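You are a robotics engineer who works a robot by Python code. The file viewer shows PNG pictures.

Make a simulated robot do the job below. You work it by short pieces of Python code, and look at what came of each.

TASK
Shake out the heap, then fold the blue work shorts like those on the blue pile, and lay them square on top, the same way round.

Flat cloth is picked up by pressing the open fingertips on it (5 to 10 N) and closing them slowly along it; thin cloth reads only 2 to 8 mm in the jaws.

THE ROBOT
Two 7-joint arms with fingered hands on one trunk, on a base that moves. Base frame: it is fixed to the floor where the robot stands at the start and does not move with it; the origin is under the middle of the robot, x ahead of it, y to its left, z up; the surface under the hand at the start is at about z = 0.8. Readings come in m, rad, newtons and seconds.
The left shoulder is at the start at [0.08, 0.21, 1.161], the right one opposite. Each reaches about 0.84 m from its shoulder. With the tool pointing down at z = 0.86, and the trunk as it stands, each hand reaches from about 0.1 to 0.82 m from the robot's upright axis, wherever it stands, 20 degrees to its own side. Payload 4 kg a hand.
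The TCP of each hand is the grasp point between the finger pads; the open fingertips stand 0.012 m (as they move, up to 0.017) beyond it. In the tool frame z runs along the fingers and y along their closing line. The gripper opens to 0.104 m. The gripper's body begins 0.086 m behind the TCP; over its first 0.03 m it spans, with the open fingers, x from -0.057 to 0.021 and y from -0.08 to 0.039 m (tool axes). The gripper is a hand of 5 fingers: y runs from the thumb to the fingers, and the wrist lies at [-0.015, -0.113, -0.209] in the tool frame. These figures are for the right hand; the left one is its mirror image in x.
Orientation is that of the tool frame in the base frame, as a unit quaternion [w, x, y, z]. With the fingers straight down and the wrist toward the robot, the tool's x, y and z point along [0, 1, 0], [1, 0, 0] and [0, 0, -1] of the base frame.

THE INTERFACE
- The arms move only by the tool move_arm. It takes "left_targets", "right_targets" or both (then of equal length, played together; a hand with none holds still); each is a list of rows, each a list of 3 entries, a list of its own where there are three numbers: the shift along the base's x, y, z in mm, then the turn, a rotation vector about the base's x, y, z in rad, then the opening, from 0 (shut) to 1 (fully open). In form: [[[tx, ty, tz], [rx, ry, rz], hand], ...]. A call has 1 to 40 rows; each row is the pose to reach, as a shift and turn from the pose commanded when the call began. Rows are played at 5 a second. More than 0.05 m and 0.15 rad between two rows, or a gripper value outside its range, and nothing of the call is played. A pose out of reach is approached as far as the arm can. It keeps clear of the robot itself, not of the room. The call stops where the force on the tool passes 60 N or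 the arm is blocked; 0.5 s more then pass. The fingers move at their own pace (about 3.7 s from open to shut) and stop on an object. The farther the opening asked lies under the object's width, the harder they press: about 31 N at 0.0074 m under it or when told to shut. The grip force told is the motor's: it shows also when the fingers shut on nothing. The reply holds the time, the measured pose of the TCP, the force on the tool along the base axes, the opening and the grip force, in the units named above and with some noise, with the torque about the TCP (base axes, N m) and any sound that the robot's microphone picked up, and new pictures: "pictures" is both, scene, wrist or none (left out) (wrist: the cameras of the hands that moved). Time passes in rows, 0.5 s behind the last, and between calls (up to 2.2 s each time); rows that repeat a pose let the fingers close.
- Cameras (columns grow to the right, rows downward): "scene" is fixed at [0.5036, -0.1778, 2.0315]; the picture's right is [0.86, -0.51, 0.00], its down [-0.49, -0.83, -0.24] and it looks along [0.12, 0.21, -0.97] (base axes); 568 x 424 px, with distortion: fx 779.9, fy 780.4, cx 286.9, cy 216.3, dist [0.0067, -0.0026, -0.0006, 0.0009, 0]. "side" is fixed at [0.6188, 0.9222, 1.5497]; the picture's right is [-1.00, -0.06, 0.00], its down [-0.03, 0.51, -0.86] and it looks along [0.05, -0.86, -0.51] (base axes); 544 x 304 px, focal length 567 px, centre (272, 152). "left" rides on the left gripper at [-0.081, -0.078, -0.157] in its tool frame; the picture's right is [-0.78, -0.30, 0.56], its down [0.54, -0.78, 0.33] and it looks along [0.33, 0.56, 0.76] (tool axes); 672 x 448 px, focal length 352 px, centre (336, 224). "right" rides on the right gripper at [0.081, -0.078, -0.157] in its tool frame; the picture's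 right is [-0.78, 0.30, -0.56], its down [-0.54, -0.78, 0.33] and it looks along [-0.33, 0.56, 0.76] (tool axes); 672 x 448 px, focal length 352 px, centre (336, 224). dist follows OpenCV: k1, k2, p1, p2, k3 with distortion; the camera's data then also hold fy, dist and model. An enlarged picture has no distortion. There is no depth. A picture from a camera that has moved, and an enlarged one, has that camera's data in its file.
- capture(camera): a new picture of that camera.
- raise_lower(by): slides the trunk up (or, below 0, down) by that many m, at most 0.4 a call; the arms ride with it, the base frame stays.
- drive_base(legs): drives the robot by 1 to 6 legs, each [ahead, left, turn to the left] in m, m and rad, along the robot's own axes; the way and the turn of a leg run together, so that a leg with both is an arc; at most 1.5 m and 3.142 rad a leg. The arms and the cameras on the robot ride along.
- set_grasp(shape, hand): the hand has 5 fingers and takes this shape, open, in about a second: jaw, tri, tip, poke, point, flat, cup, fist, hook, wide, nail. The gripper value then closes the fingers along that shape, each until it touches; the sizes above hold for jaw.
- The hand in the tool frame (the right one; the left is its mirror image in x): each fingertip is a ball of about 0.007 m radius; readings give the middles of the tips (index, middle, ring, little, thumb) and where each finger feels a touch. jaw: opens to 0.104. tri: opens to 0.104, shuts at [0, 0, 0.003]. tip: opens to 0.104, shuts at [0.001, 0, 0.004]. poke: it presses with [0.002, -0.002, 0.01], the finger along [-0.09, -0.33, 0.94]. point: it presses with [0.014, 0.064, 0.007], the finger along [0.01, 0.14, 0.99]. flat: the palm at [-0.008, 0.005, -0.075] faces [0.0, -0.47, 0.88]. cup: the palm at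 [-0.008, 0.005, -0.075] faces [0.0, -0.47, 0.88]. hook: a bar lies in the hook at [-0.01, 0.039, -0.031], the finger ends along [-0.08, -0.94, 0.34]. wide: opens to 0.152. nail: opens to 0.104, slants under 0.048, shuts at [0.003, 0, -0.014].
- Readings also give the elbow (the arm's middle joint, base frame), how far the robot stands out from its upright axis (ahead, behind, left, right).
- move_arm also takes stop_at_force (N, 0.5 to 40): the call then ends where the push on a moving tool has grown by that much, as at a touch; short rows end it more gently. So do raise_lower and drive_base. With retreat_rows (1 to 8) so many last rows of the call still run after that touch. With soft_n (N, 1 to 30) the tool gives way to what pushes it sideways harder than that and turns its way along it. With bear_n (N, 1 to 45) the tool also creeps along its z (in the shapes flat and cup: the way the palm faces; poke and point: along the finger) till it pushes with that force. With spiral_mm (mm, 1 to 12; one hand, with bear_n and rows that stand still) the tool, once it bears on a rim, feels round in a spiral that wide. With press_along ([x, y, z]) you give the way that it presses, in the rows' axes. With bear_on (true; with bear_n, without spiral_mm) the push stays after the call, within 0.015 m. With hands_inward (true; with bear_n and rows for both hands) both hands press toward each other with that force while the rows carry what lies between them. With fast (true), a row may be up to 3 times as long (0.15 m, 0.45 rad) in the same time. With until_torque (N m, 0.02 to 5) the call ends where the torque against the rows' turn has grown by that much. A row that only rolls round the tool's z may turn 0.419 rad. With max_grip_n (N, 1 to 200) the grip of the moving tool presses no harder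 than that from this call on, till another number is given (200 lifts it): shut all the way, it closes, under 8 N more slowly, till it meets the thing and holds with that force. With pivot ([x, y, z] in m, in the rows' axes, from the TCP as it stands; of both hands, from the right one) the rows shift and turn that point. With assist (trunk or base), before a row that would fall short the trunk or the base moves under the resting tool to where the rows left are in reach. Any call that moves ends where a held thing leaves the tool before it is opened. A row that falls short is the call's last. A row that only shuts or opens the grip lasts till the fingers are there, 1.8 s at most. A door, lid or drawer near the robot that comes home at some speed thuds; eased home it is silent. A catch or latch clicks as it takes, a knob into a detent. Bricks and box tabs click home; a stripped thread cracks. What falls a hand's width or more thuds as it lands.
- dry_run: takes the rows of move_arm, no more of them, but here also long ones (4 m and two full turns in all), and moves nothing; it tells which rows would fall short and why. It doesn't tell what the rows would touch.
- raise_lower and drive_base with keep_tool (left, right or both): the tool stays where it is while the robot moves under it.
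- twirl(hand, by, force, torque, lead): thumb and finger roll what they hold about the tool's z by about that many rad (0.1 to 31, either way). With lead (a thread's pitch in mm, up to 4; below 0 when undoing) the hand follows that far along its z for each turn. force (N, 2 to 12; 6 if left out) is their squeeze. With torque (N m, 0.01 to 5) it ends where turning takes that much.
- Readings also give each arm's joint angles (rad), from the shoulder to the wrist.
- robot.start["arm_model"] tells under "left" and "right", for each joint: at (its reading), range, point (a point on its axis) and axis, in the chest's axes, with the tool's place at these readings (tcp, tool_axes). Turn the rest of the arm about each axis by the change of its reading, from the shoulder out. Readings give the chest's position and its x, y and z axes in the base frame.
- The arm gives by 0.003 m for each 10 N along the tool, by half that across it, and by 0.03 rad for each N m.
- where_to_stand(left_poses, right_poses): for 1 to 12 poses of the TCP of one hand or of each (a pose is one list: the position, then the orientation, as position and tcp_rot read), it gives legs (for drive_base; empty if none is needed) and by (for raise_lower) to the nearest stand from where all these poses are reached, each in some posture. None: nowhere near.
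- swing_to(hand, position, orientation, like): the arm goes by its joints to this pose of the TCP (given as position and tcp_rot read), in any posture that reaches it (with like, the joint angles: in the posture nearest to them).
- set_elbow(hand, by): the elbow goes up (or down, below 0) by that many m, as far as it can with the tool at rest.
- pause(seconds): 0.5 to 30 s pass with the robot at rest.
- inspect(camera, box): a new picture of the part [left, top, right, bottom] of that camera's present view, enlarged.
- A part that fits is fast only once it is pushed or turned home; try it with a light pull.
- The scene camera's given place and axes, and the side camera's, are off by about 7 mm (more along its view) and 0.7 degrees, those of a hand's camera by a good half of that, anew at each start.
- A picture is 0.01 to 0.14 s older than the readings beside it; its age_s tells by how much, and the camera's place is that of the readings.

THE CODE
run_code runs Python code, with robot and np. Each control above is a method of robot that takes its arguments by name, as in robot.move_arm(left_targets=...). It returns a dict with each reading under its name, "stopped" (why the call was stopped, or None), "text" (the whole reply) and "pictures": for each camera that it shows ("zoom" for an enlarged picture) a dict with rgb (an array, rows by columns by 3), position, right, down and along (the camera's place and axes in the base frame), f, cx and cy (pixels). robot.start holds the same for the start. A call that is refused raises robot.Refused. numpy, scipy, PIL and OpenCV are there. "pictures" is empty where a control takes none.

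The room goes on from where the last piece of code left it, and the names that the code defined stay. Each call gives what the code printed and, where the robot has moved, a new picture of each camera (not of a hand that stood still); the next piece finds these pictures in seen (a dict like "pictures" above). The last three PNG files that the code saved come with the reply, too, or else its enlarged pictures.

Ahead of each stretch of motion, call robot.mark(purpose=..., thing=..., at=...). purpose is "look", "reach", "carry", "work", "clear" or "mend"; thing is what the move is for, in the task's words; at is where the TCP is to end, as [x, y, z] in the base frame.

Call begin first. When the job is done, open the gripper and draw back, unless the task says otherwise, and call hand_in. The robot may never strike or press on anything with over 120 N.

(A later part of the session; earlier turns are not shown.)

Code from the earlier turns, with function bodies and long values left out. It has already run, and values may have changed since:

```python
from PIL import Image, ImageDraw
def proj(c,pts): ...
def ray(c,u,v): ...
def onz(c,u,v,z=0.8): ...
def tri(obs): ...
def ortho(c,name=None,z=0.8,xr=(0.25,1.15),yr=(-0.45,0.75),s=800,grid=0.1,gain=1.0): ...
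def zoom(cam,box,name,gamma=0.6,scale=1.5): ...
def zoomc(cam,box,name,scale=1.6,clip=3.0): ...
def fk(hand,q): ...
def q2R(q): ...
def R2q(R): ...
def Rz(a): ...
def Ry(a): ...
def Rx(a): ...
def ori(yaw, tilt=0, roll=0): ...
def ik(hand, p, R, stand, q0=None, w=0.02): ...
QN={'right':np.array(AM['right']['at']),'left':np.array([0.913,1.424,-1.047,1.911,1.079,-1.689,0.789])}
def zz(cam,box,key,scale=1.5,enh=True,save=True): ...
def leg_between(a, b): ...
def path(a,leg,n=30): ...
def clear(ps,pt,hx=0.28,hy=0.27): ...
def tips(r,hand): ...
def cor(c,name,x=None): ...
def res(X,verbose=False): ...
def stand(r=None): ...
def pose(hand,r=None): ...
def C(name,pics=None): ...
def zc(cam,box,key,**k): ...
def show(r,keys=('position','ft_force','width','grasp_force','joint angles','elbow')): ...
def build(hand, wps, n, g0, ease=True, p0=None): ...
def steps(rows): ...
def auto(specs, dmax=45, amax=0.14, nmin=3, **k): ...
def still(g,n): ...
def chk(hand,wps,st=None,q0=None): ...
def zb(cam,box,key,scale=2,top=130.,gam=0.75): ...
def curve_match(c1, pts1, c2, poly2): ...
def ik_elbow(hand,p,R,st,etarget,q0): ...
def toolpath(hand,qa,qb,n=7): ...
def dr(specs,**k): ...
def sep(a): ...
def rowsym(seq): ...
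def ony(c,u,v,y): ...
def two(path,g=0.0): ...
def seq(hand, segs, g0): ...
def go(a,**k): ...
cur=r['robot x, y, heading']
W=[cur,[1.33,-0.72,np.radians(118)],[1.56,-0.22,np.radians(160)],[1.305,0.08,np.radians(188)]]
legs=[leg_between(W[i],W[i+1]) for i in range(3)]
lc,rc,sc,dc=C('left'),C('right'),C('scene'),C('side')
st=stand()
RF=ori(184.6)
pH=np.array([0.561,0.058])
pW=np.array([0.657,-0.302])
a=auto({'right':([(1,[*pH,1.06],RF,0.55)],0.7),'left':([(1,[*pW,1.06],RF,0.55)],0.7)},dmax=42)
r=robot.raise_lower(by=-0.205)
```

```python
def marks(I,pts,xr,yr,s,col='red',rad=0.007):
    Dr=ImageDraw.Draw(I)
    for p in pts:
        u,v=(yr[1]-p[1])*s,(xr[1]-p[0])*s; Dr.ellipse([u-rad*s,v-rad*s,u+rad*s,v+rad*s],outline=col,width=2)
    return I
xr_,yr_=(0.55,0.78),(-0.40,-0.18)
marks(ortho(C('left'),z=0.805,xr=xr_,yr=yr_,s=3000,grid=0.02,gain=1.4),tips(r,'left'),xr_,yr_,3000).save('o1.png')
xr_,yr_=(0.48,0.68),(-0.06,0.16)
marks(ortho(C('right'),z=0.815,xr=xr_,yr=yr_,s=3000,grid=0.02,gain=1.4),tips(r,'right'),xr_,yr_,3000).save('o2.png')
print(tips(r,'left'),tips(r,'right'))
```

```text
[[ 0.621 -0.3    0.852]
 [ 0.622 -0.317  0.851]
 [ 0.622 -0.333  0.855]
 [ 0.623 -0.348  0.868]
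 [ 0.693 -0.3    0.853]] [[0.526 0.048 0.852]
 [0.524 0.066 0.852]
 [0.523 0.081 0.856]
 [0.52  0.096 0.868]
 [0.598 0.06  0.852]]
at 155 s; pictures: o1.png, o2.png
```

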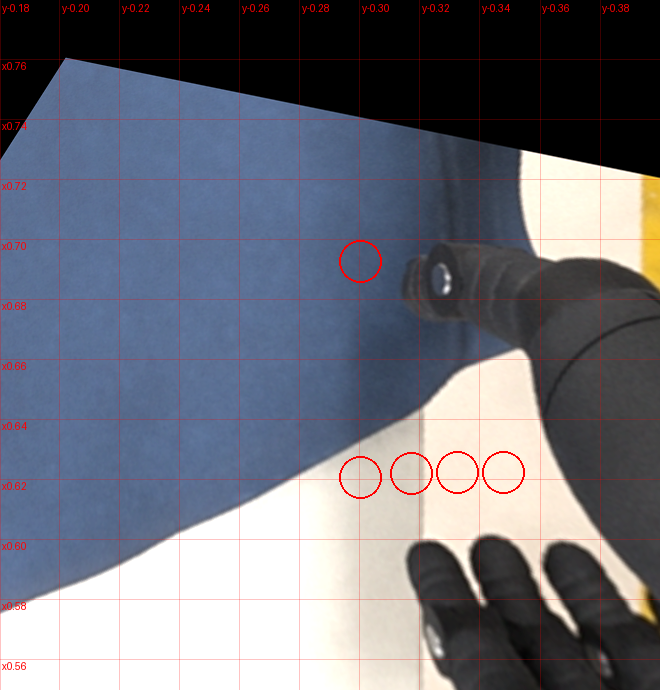

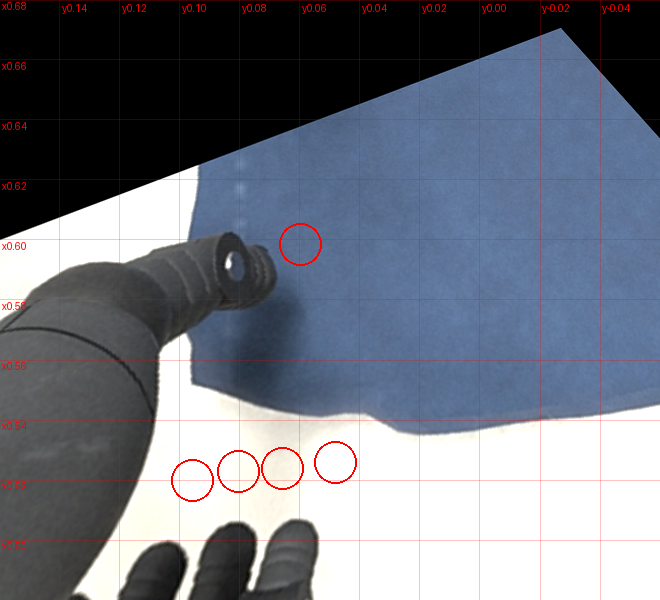

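```python
a=auto({'right':([(1,[0.561,0.058,0.818],RF,0.55)],0.55),'left':([(1,[0.657,-0.301,0.818],RF,0.55)],0.55)},dmax=16)
r=go(a) or r
u=np.array([0.997,0.08,0])
rows=still(0.55,4)+[[list(map(float,u*25*k)),[0,0,0],float(0.55*(1-k))] for k in np.linspace(0,1,14)[1:]]
rows+=[rows[-1]]*3
r=robot.move_arm(left_targets=rows,right_targets=rows,bear_n=6); show(r)
zb('left',[220,170,520,420],'l17',scale=1.5,top=130); zb('right',[150,170,450,420],'r17',scale=1.5,top=150)
```

```text
right_targets 3 rows, max step [15.32   0.002]
left_targets 3 rows, max step [15.33   0.003]
t 156.2 stopped None chest [1.3024, 0.0762, 1.1559]
left position=[0.6566, -0.2997, 0.8174] ft_force=[-0.9, 0.8, 0.7] width=0.057 grasp_force=0.1 joint angles=[0.661, 1.326, -1.63, 0.902, 1.223, -0.742, 0.304] elbow=[1.065, -0.363, 1.084]
right position=[0.5611, 0.0581, 0.8179] ft_force=[0.1, -1.7, 1.1] width=0.0573 grasp_force=0.1 joint angles=[0.033, 1.302, -1.414, 0.499, 0.902, -0.869, 0.698] elbow=[0.911, 0.266, 1.073]
  | left joints allow a turn about the tool's z of: [0.873, -1.396]
  | right joints allow a turn about the tool's z of: [0.524, -0.698]
t 160.8 stopped None chest [1.3043, 0.0767, 1.156]
left position=[0.6817, -0.2964, 0.8118] ft_force=[-1.8, 0.8, 5.9] width=0.0078 grasp_force=30.8 joint angles=[0.747, 1.304, -1.655, 1.038, 1.141, -0.74, 0.387] elbow=[1.086, -0.377, 1.079]
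right position=[0.5855, 0.0601, 0.8115] ft_force=[-2.8, -1.3, 7.0] width=0.0089 grasp_force=30.9 joint angles=[0.122, 1.264, -1.445, 0.693, 0.813, -0.913, 0.822] elbow=[0.914, 0.293, 1.063]
  | left_mean force: [-1.61, 0.46, 6.81]
  | left_touch: [[-0.0032, 0.0157, 0.012], -, -, -, -]
  | right_mean force: [-2.91, -2.27, 6.18]
  | left joints allow a turn about the tool's z of: [1.047, -1.571]
  | right joints allow a turn about the tool's z of: [0.698, -0.873]
at 161 s; pictures: scene, right, left, side, l17.png, r17.png
```

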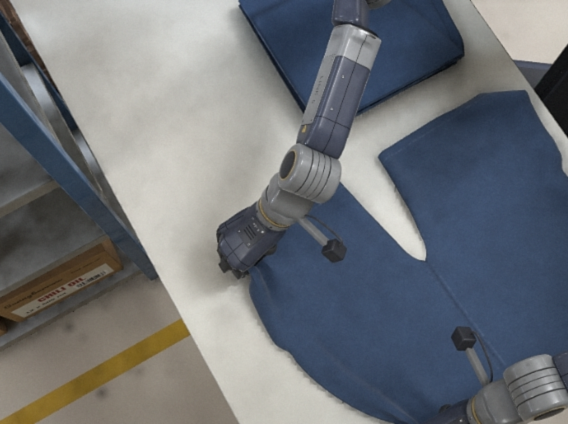

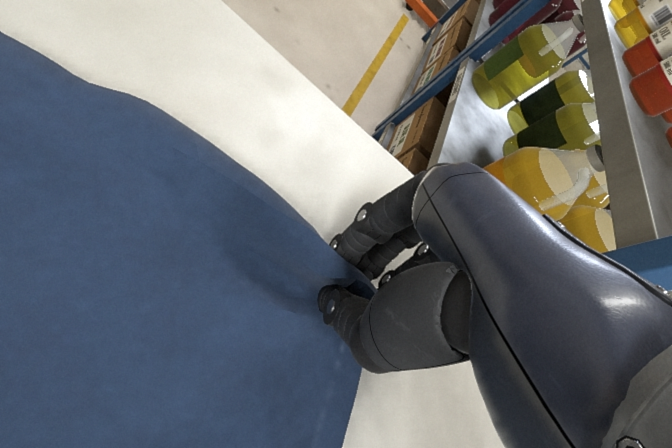

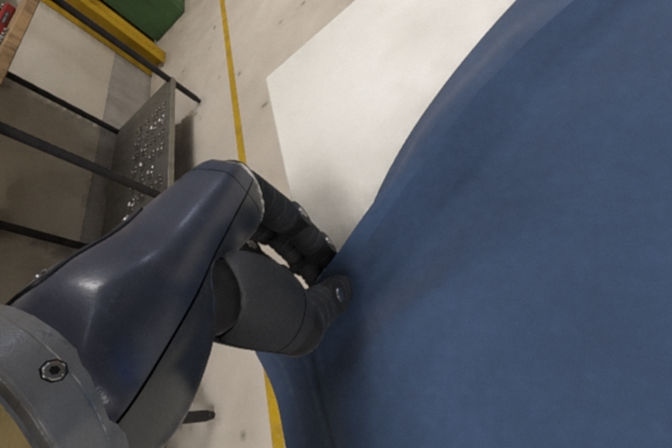

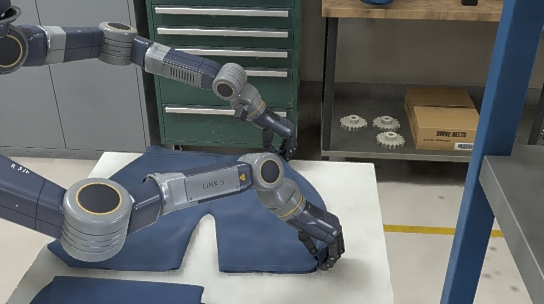

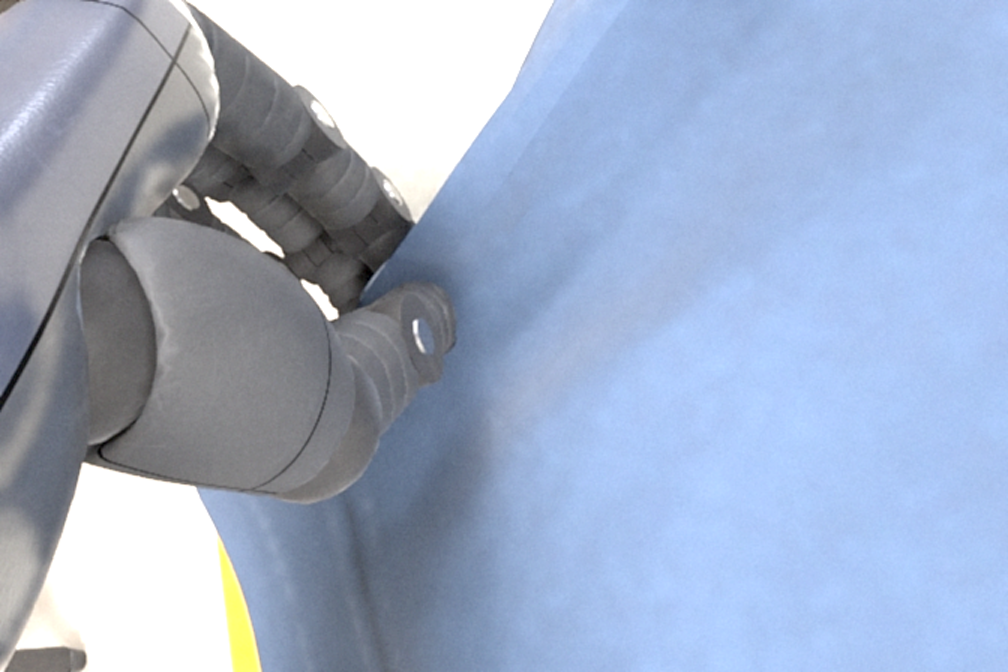

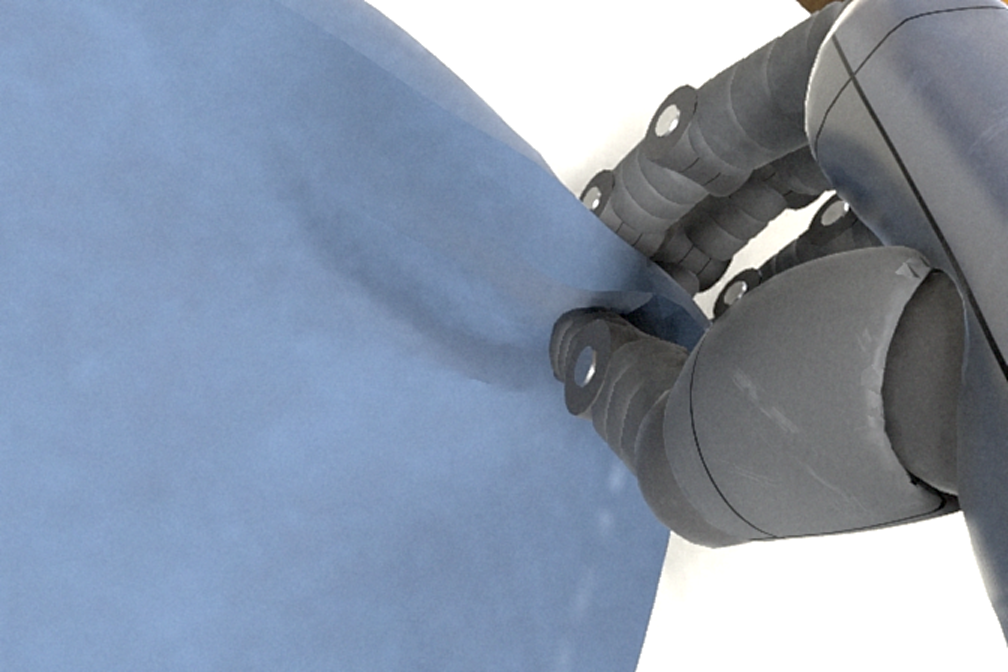

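```python
u=np.array([0.997,0.08,0]); ez=np.array([0,0,1.])
pl0,pr0=pose('left')[0],pose('right')[0]
cW=pl0+u*0.160; cH=pr0+u*0.227; cW[2]=cH[2]=0.812
def arc(c,s,h): return c+u*s+ez*h
robot.mark(purpose='work',thing='fold the blue work shorts leg on leg',at=list(map(float,arc(cH,0.225,0.02))))
wl=[(0.3,arc(cW,-0.153,0.04),RF,0),(0.65,arc(cW,-0.13,0.085),RF,0),(1,arc(cW,-0.10,0.118),RF,0)]
wr=[(0.3,arc(cH,-0.213,0.065),RF,0),(0.65,arc(cH,-0.165,0.14),RF,0),(1,arc(cH,-0.10,0.192),RF,0)]
a=auto({'left':(wl,0),'right':(wr,0)},dmax=26); print(sep(a))
r=go(a) or r
```

```text
[0.369 0.369 0.369 0.369 0.369 0.369 0.369 0.369 0.369 0.369 0.37  0.37  0.371]
left_targets 13 rows, max step [14.476  0.003]
right_targets 13 rows, max step [25.862  0.002]
t 164.6 stopped None chest [1.3028, 0.0762, 1.156]
left position=[0.7418, -0.293, 0.9261] ft_force=[-0.7, 0.5, 0.7] width=0.0026 grasp_force=30.7 joint angles=[0.96, 1.504, -1.559, 1.431, 1.204, -0.995, 0.503] elbow=[1.135, -0.416, 1.136]
right position=[0.7131, 0.0701, 0.9985] ft_force=[0.1, -2.2, -2.7] width=0.0026 grasp_force=30.4 joint angles=[0.394, 1.518, -1.316, 1.475, 0.92, -1.517, 1.061] elbow=[0.915, 0.371, 1.135]
  | left joints allow a turn about the tool's z of: [1.745, -2.269]
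  | right joints allow a turn about the tool's z of: [1.745, -2.269]
at 165 s; pictures: scene, right, left, side
```

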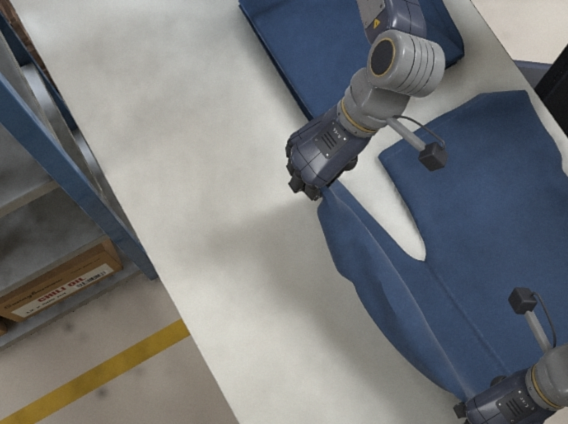

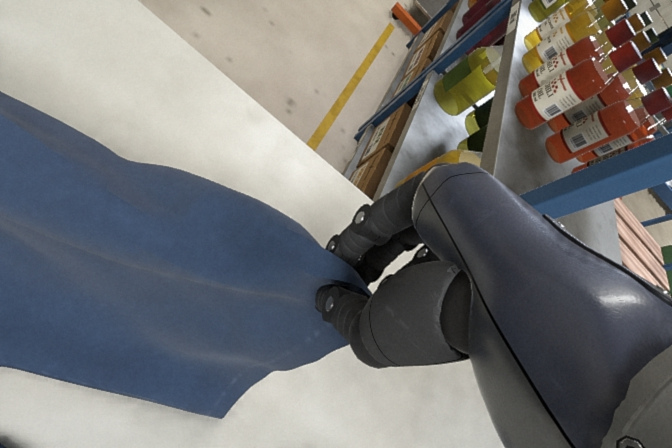

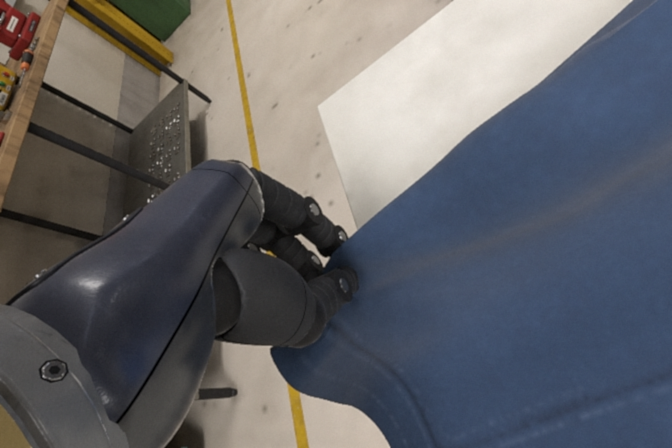

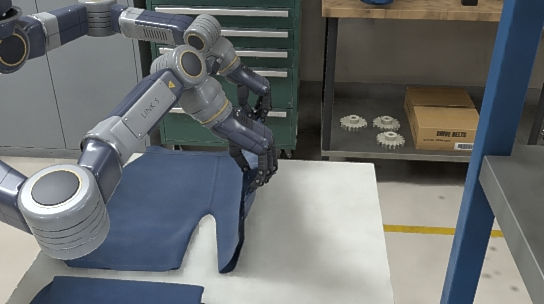

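```python
cur=r['robot x, y, heading']; tgt=[cur[0]+0.20*u[0],cur[1]+0.20*u[1],cur[2]]
l=leg_between(cur,tgt); print(l)
r=robot.drive_base(legs=[l]); show(r)
print((pose('left')[0]-cW)@u,(pose('right')[0]-cH)@u)
```

```text
[np.float64(-0.19973262629342714), np.float64(0.011101260916228508), 0.0]
t 167.0 stopped None chest [1.502, 0.0921, 1.156]
left position=[0.9409, -0.2781, 0.9264] ft_force=[-0.6, 0.4, 0.2] width=0.0026 grasp_force=31.0 joint angles=[0.955, 1.506, -1.557, 1.428, 1.204, -1.002, 0.51] elbow=[1.333, -0.4, 1.136]
right position=[0.9118, 0.0862, 0.9986] ft_force=[0.8, -1.8, -1.7] width=0.0026 grasp_force=31.0 joint angles=[0.396, 1.518, -1.316, 1.473, 0.92, -1.517, 1.058] elbow=[1.114, 0.387, 1.135]
0.09982095999999999 0.10031625699999999
at 167 s; pictures: scene, right, left, side
```

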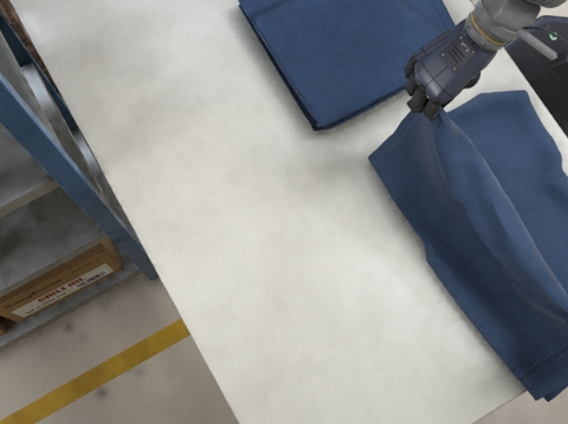

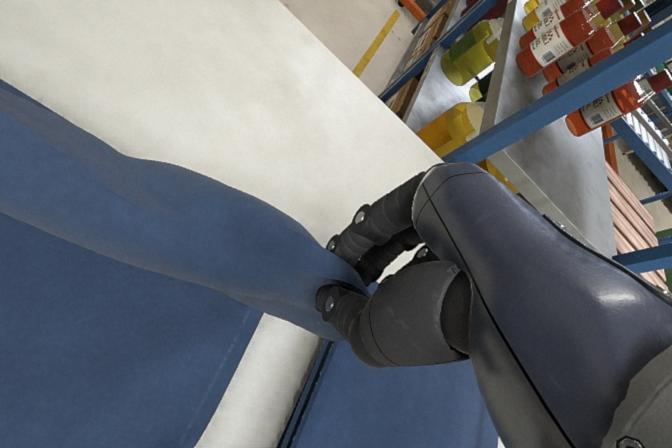

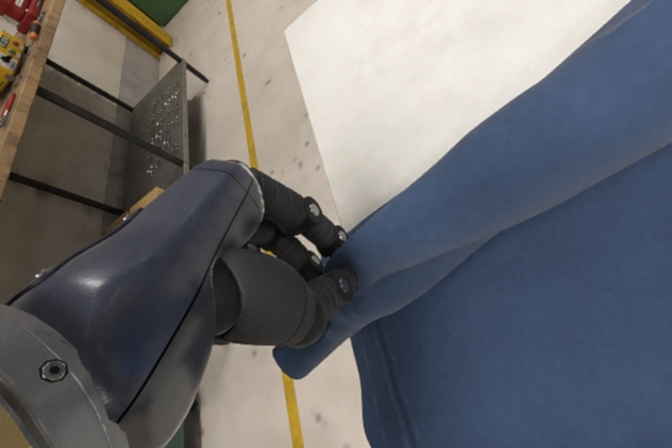

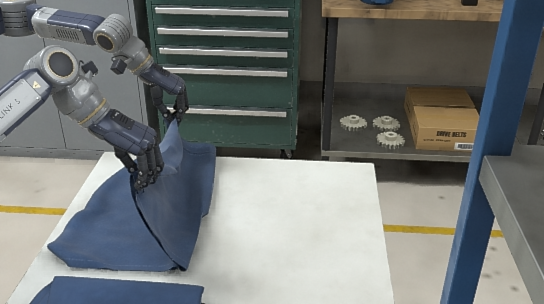

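```python
zb('scene',[340,70,568,410],'s18',scale=2.4,top=170)
zb('side',[60,90,260,290],'d18',scale=3,top=180)
ortho(cor(robot.capture(camera='scene')['pictures']['scene'],'scene'),'o1.png',z=0.81,xr=(0.75,1.2),yr=(-0.42,0.2),s=1600,grid=0.05,gain=1.3)
```

```text
at 167 s; pictures: s18.png, d18.png, o1.png
```

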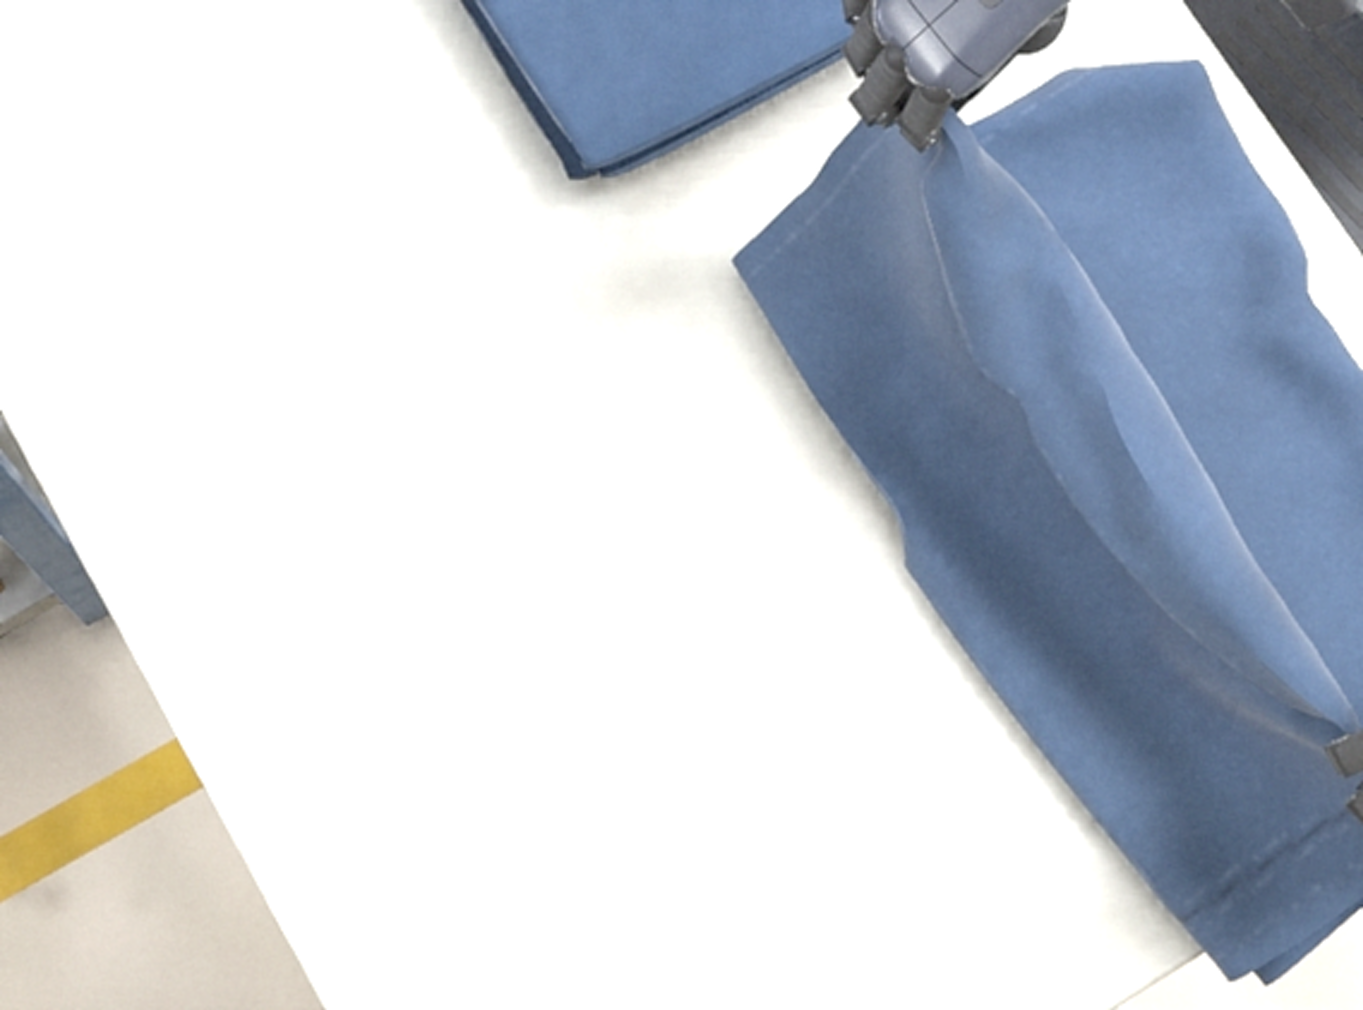

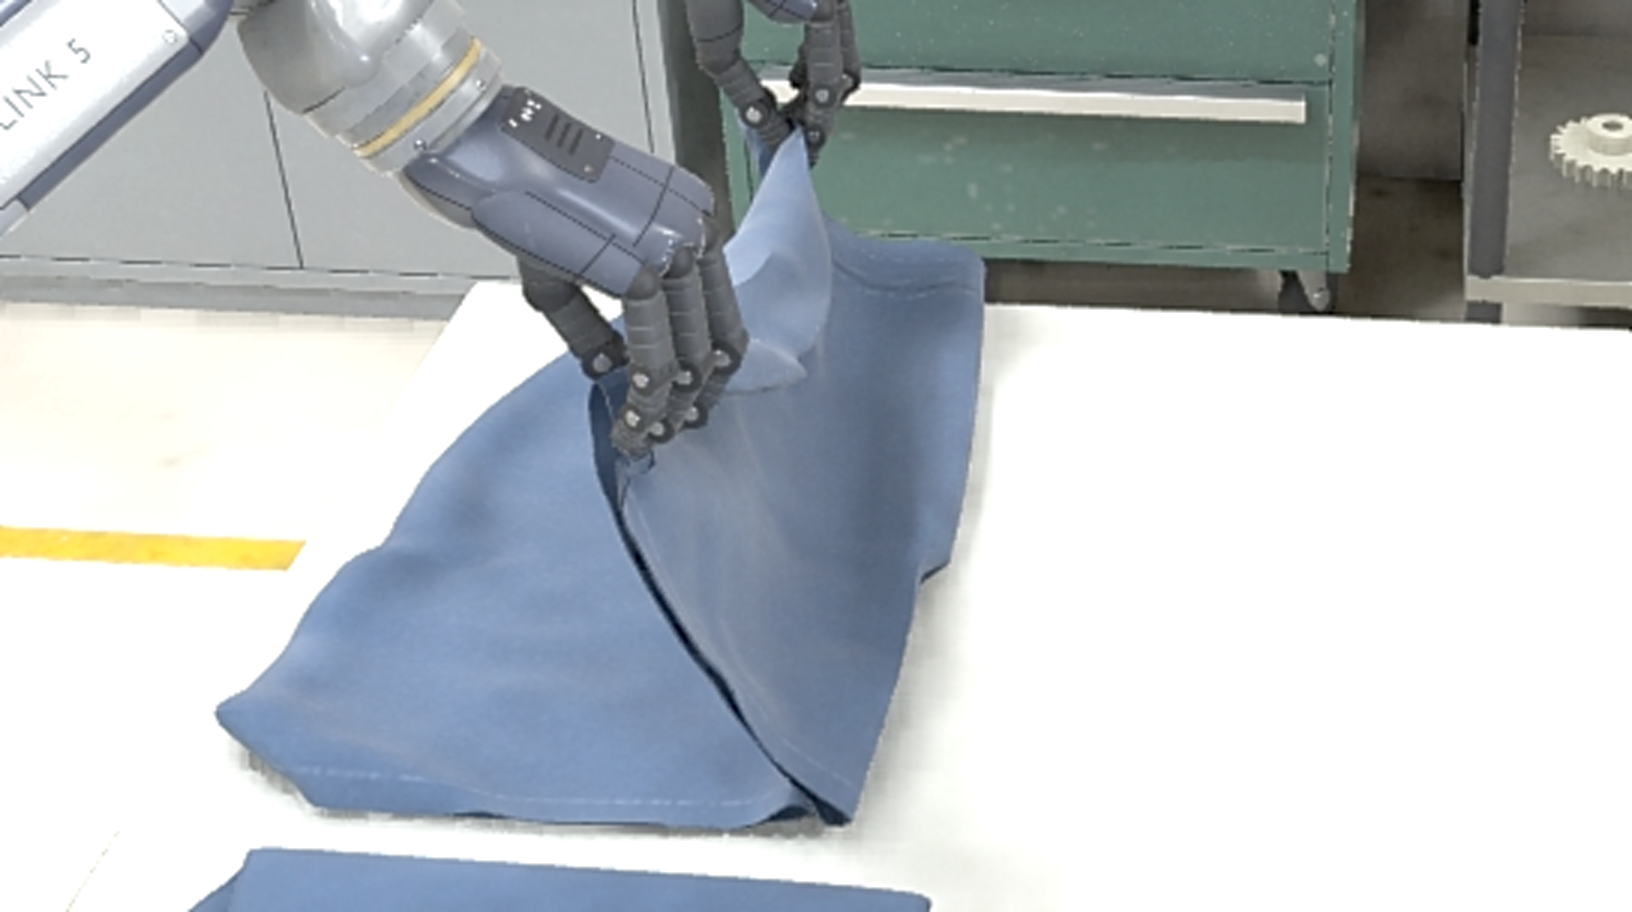

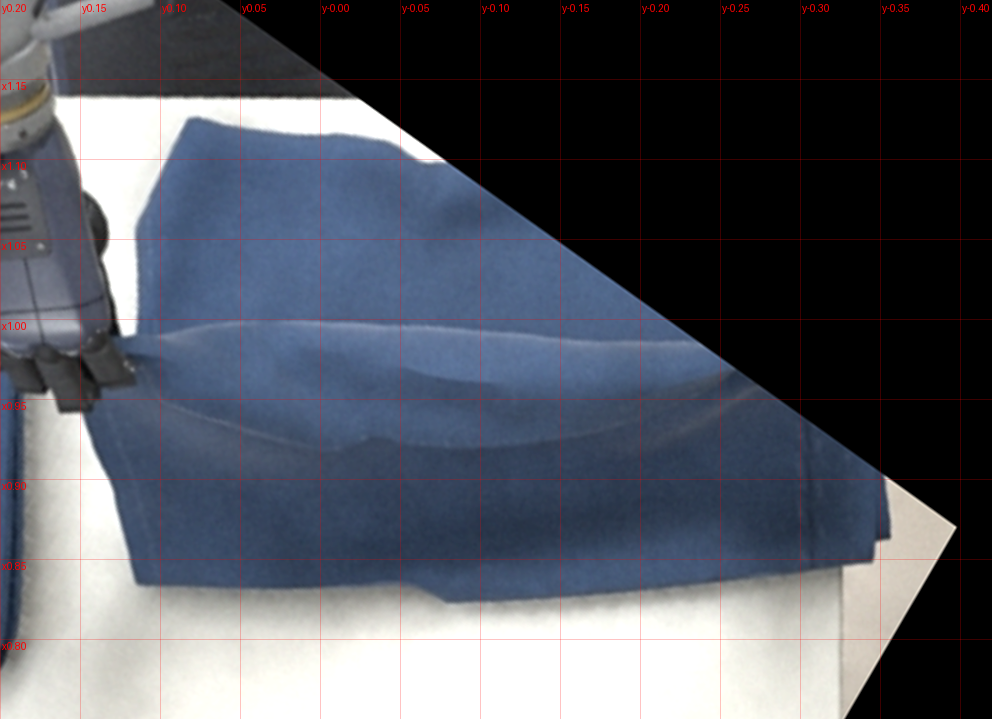

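```python
T=40
wl=[(0.35,arc(cW,0.125,0.088),ori(184.6,16),0),(0.7,arc(cW,0.146,0.05),ori(184.6,31),0),(1,arc(cW,0.154,0.02),ori(184.6,T),0)]
wr=[(0.35,arc(cH,0.165,0.148),ori(184.6,16),0),(0.7,arc(cH,0.217,0.085),ori(184.6,31),0),(1,arc(cH,0.238,0.028),ori(184.6,T),0)]
chk('left',wl);chk('right',wr)
a=auto({'left':(wl,0),'right':(wr,0)},dmax=30); print(sep(a))
r=go(a) or r
```

```text
left [ 0.966 -0.274  0.9  ] q [ 1.186  1.228 -1.597  1.708  0.702 -0.799  0.681] err 0.000 0.000 elbow [ 1.404 -0.406  1.056] wrist [ 1.133 -0.275  1.07 ]
left [ 0.987 -0.272  0.862] q [ 1.47   0.828 -1.709  1.786  0.241 -0.521  0.629] err 0.000 0.000 elbow [ 1.481 -0.349  0.955] wrist [ 1.192 -0.27   0.983]
left [ 0.995 -0.271  0.832] q [ 1.693  0.601 -1.833  1.709  0.054 -0.23   0.539] err 0.000 0.000 elbow [ 1.516 -0.29   0.911] wrist [ 1.217 -0.268  0.919]
right [0.976 0.091 0.96 ] q [ 0.521  1.358 -1.531  1.931  0.472 -1.541  1.41 ] err 0.000 0.000 elbow [1.134 0.418 1.093] wrist [1.141 0.12  1.13 ]
right [1.028 0.096 0.897] q [ 0.524  1.187 -1.988  2.075 -0.133 -1.659  1.769] err 0.000 0.000 elbow [1.145 0.413 1.052] wrist [1.231 0.127 1.018]
right [1.049 0.097 0.84 ] q [ 0.467  1.052 -2.278  1.935 -0.464 -1.76   1.995] err 0.000 0.000 elbow [1.15 0.39 1.02] wrist [1.269 0.13  0.927]
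[0.372 0.371 0.37  0.37  0.37  0.371 0.371 0.372 0.372 0.372 0.373]
left_targets 11 rows, max step [14.867  0.089]
right_targets 11 rows, max step [27.969  0.089]
t 170.7 stopped None chest [1.5035, 0.0924, 1.1562]
left position=[0.9952, -0.271, 0.8326] ft_force=[-1.2, 0.7, -1.0] width=0.0026 grasp_force=31.0 joint angles=[1.679, 0.651, -1.857, 1.717, -0.094, -0.23, 0.735] elbow=[1.517, -0.302, 0.921]
right position=[1.049, 0.097, 0.8399] ft_force=[1.2, -2.4, 0.3] width=0.0022 grasp_force=31.1 joint angles=[0.478, 1.037, -2.267, 1.937, -0.483, -1.752, 1.974] elbow=[1.155, 0.395, 1.015]
  | left joints allow a turn about the tool's z of: [2.269, -1.047]
  | right joints allow a turn about the tool's z of: [5.061, -1.571]
at 171 s; pictures: scene, right, left, side
```

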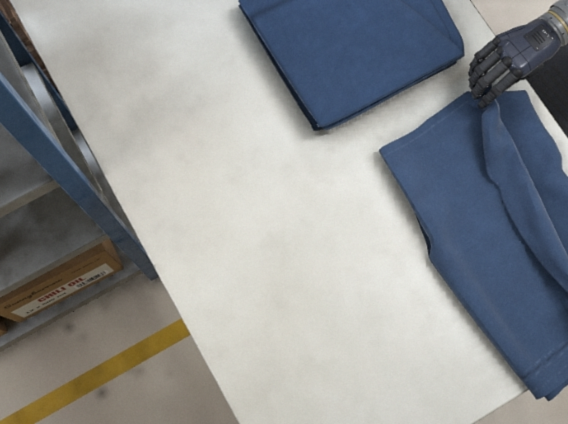

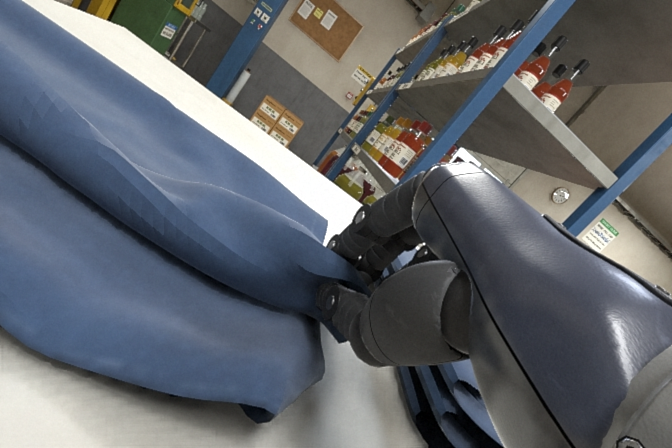

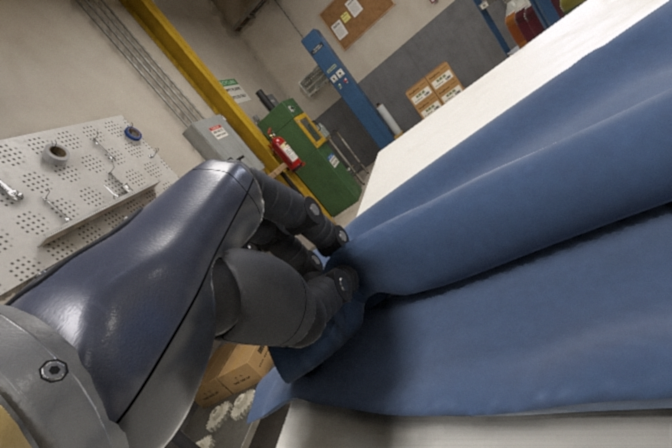

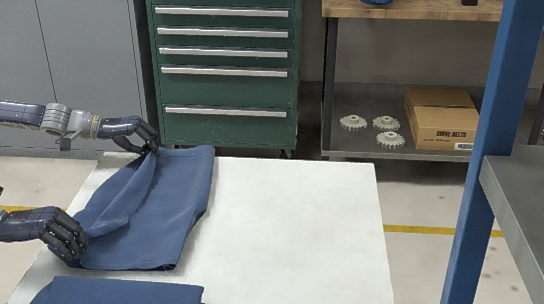

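```python
a={}
for h,zt in (('left',0.826),('right',0.836)):
    p,R=pose(h); th=p+R@np.array([0,-0.009,0.003]); th[2]=zt
    def at(tilt,g,dx=0): 
        R2=ori(184.6,tilt); return (th+u*dx-R2@np.array([0,-(0.008+0.051*g),0.003]),R2,g)
    a[h+'_targets']=seq(h,[('move',[(0.3,*at(38,0.18)),(0.65,*at(24,0.42,0.004)),(1,*at(10,0.62,0.01))],13)],0)
robot.mark(purpose='clear',thing='side seam of the blue work shorts',at=[1.03,0.095,0.845])
r=go(a) or r
```

```text
left_targets 13 rows, max step [2.956 0.081]
right_targets 13 rows, max step [2.954 0.082]
t 173.8 stopped None chest [1.5028, 0.0922, 1.1558]
left position=[0.972, -0.2729, 0.8355] ft_force=[0.0, 1.4, 0.3] width=0.0659 grasp_force=0.0 joint angles=[1.147, 1.26, -1.765, 1.614, 0.705, -0.71, 0.759] elbow=[1.391, -0.406, 1.068]
right position=[1.0252, 0.0947, 0.846] ft_force=[1.4, -1.0, -0.3] width=0.067 grasp_force=0.0 joint angles=[0.555, 1.176, -1.817, 1.943, 0.288, -1.471, 1.581] elbow=[1.152, 0.423, 1.045]
  | left joints allow a turn about the tool's z of: [0.349, -2.967]
  | right joints allow a turn about the tool's z of: [1.571, -1.047]
at 174 s; pictures: scene, right, left, side
```

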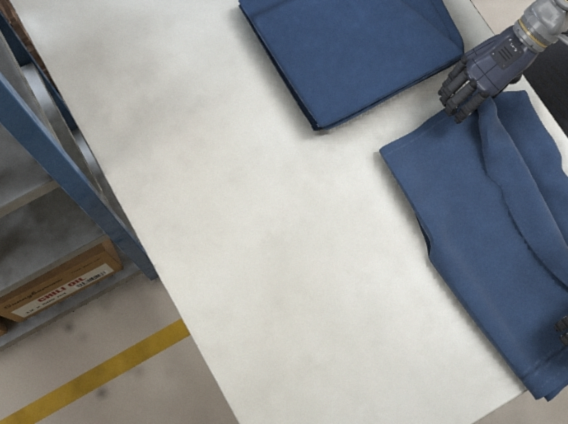

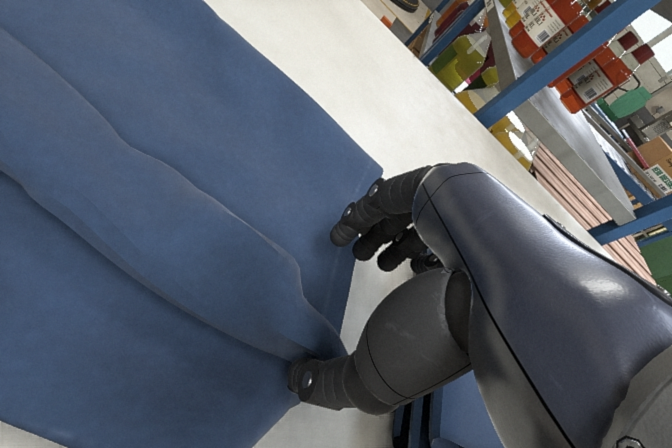

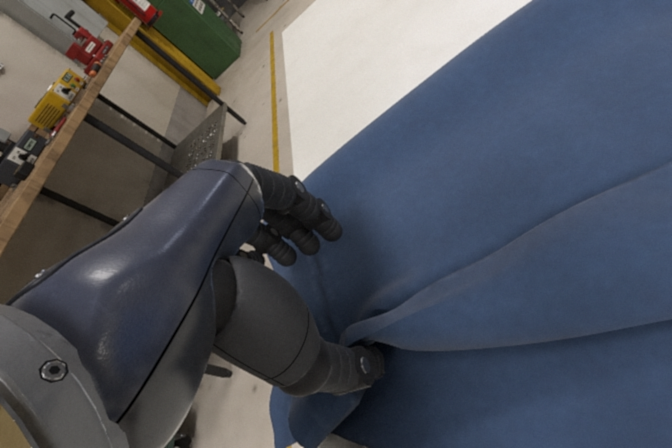

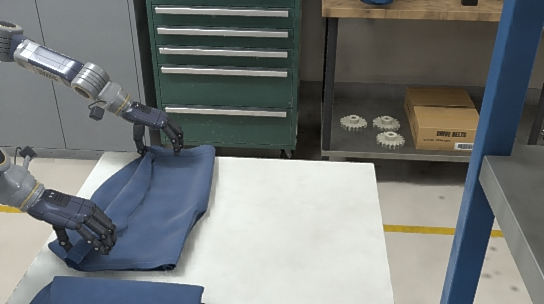

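```python
zb('side',[30,125,230,285],'d19',scale=3,top=170)
zb('scene',[430,70,568,330],'s19',scale=2.4,top=170)
ortho(C('right'),'o1.png',z=0.82,xr=(0.8,1.16),yr=(-0.36,0.16),s=2000,grid=0.05,gain=1.4)
rc,sc,dc,lc=C('right'),C('scene'),C('side'),C('left')
print('notch',tri([(rc,133,148),(sc,497,187)]))
curve_match(sc,[(485,168),(482,140),(510,218),(530,250),(555,280)],rc,[(345,350),(305,298),(298,265),(250,225),(180,175),(133,148),(90,105),(40,55),(0,22)])
print(tips(r,'right'),tips(r,'left'))
```

```text
notch (array([ 0.991, -0.037,  0.81 ]), [0.001872855715564331, 0.0018728557155644194])
(485, 168) [0.99  0.002 0.813] 0.0
(482, 140) [1.006 0.041 0.831] 0.0001
(510, 218) [ 0.979 -0.089  0.809] 0.0
(530, 250) [ 0.973 -0.141  0.805] 0.0088
(555, 280) [ 0.968 -0.18   0.791] 0.0353
[[0.986 0.085 0.849]
 [0.984 0.103 0.849]
 [0.984 0.119 0.853]
 [0.983 0.134 0.865]
 [1.064 0.097 0.835]] [[ 0.932 -0.27   0.838]
 [ 0.933 -0.287  0.839]
 [ 0.934 -0.304  0.844]
 [ 0.938 -0.319  0.855]
 [ 1.01  -0.27   0.825]]
at 174 s; pictures: d19.png, s19.png, o1.png
```

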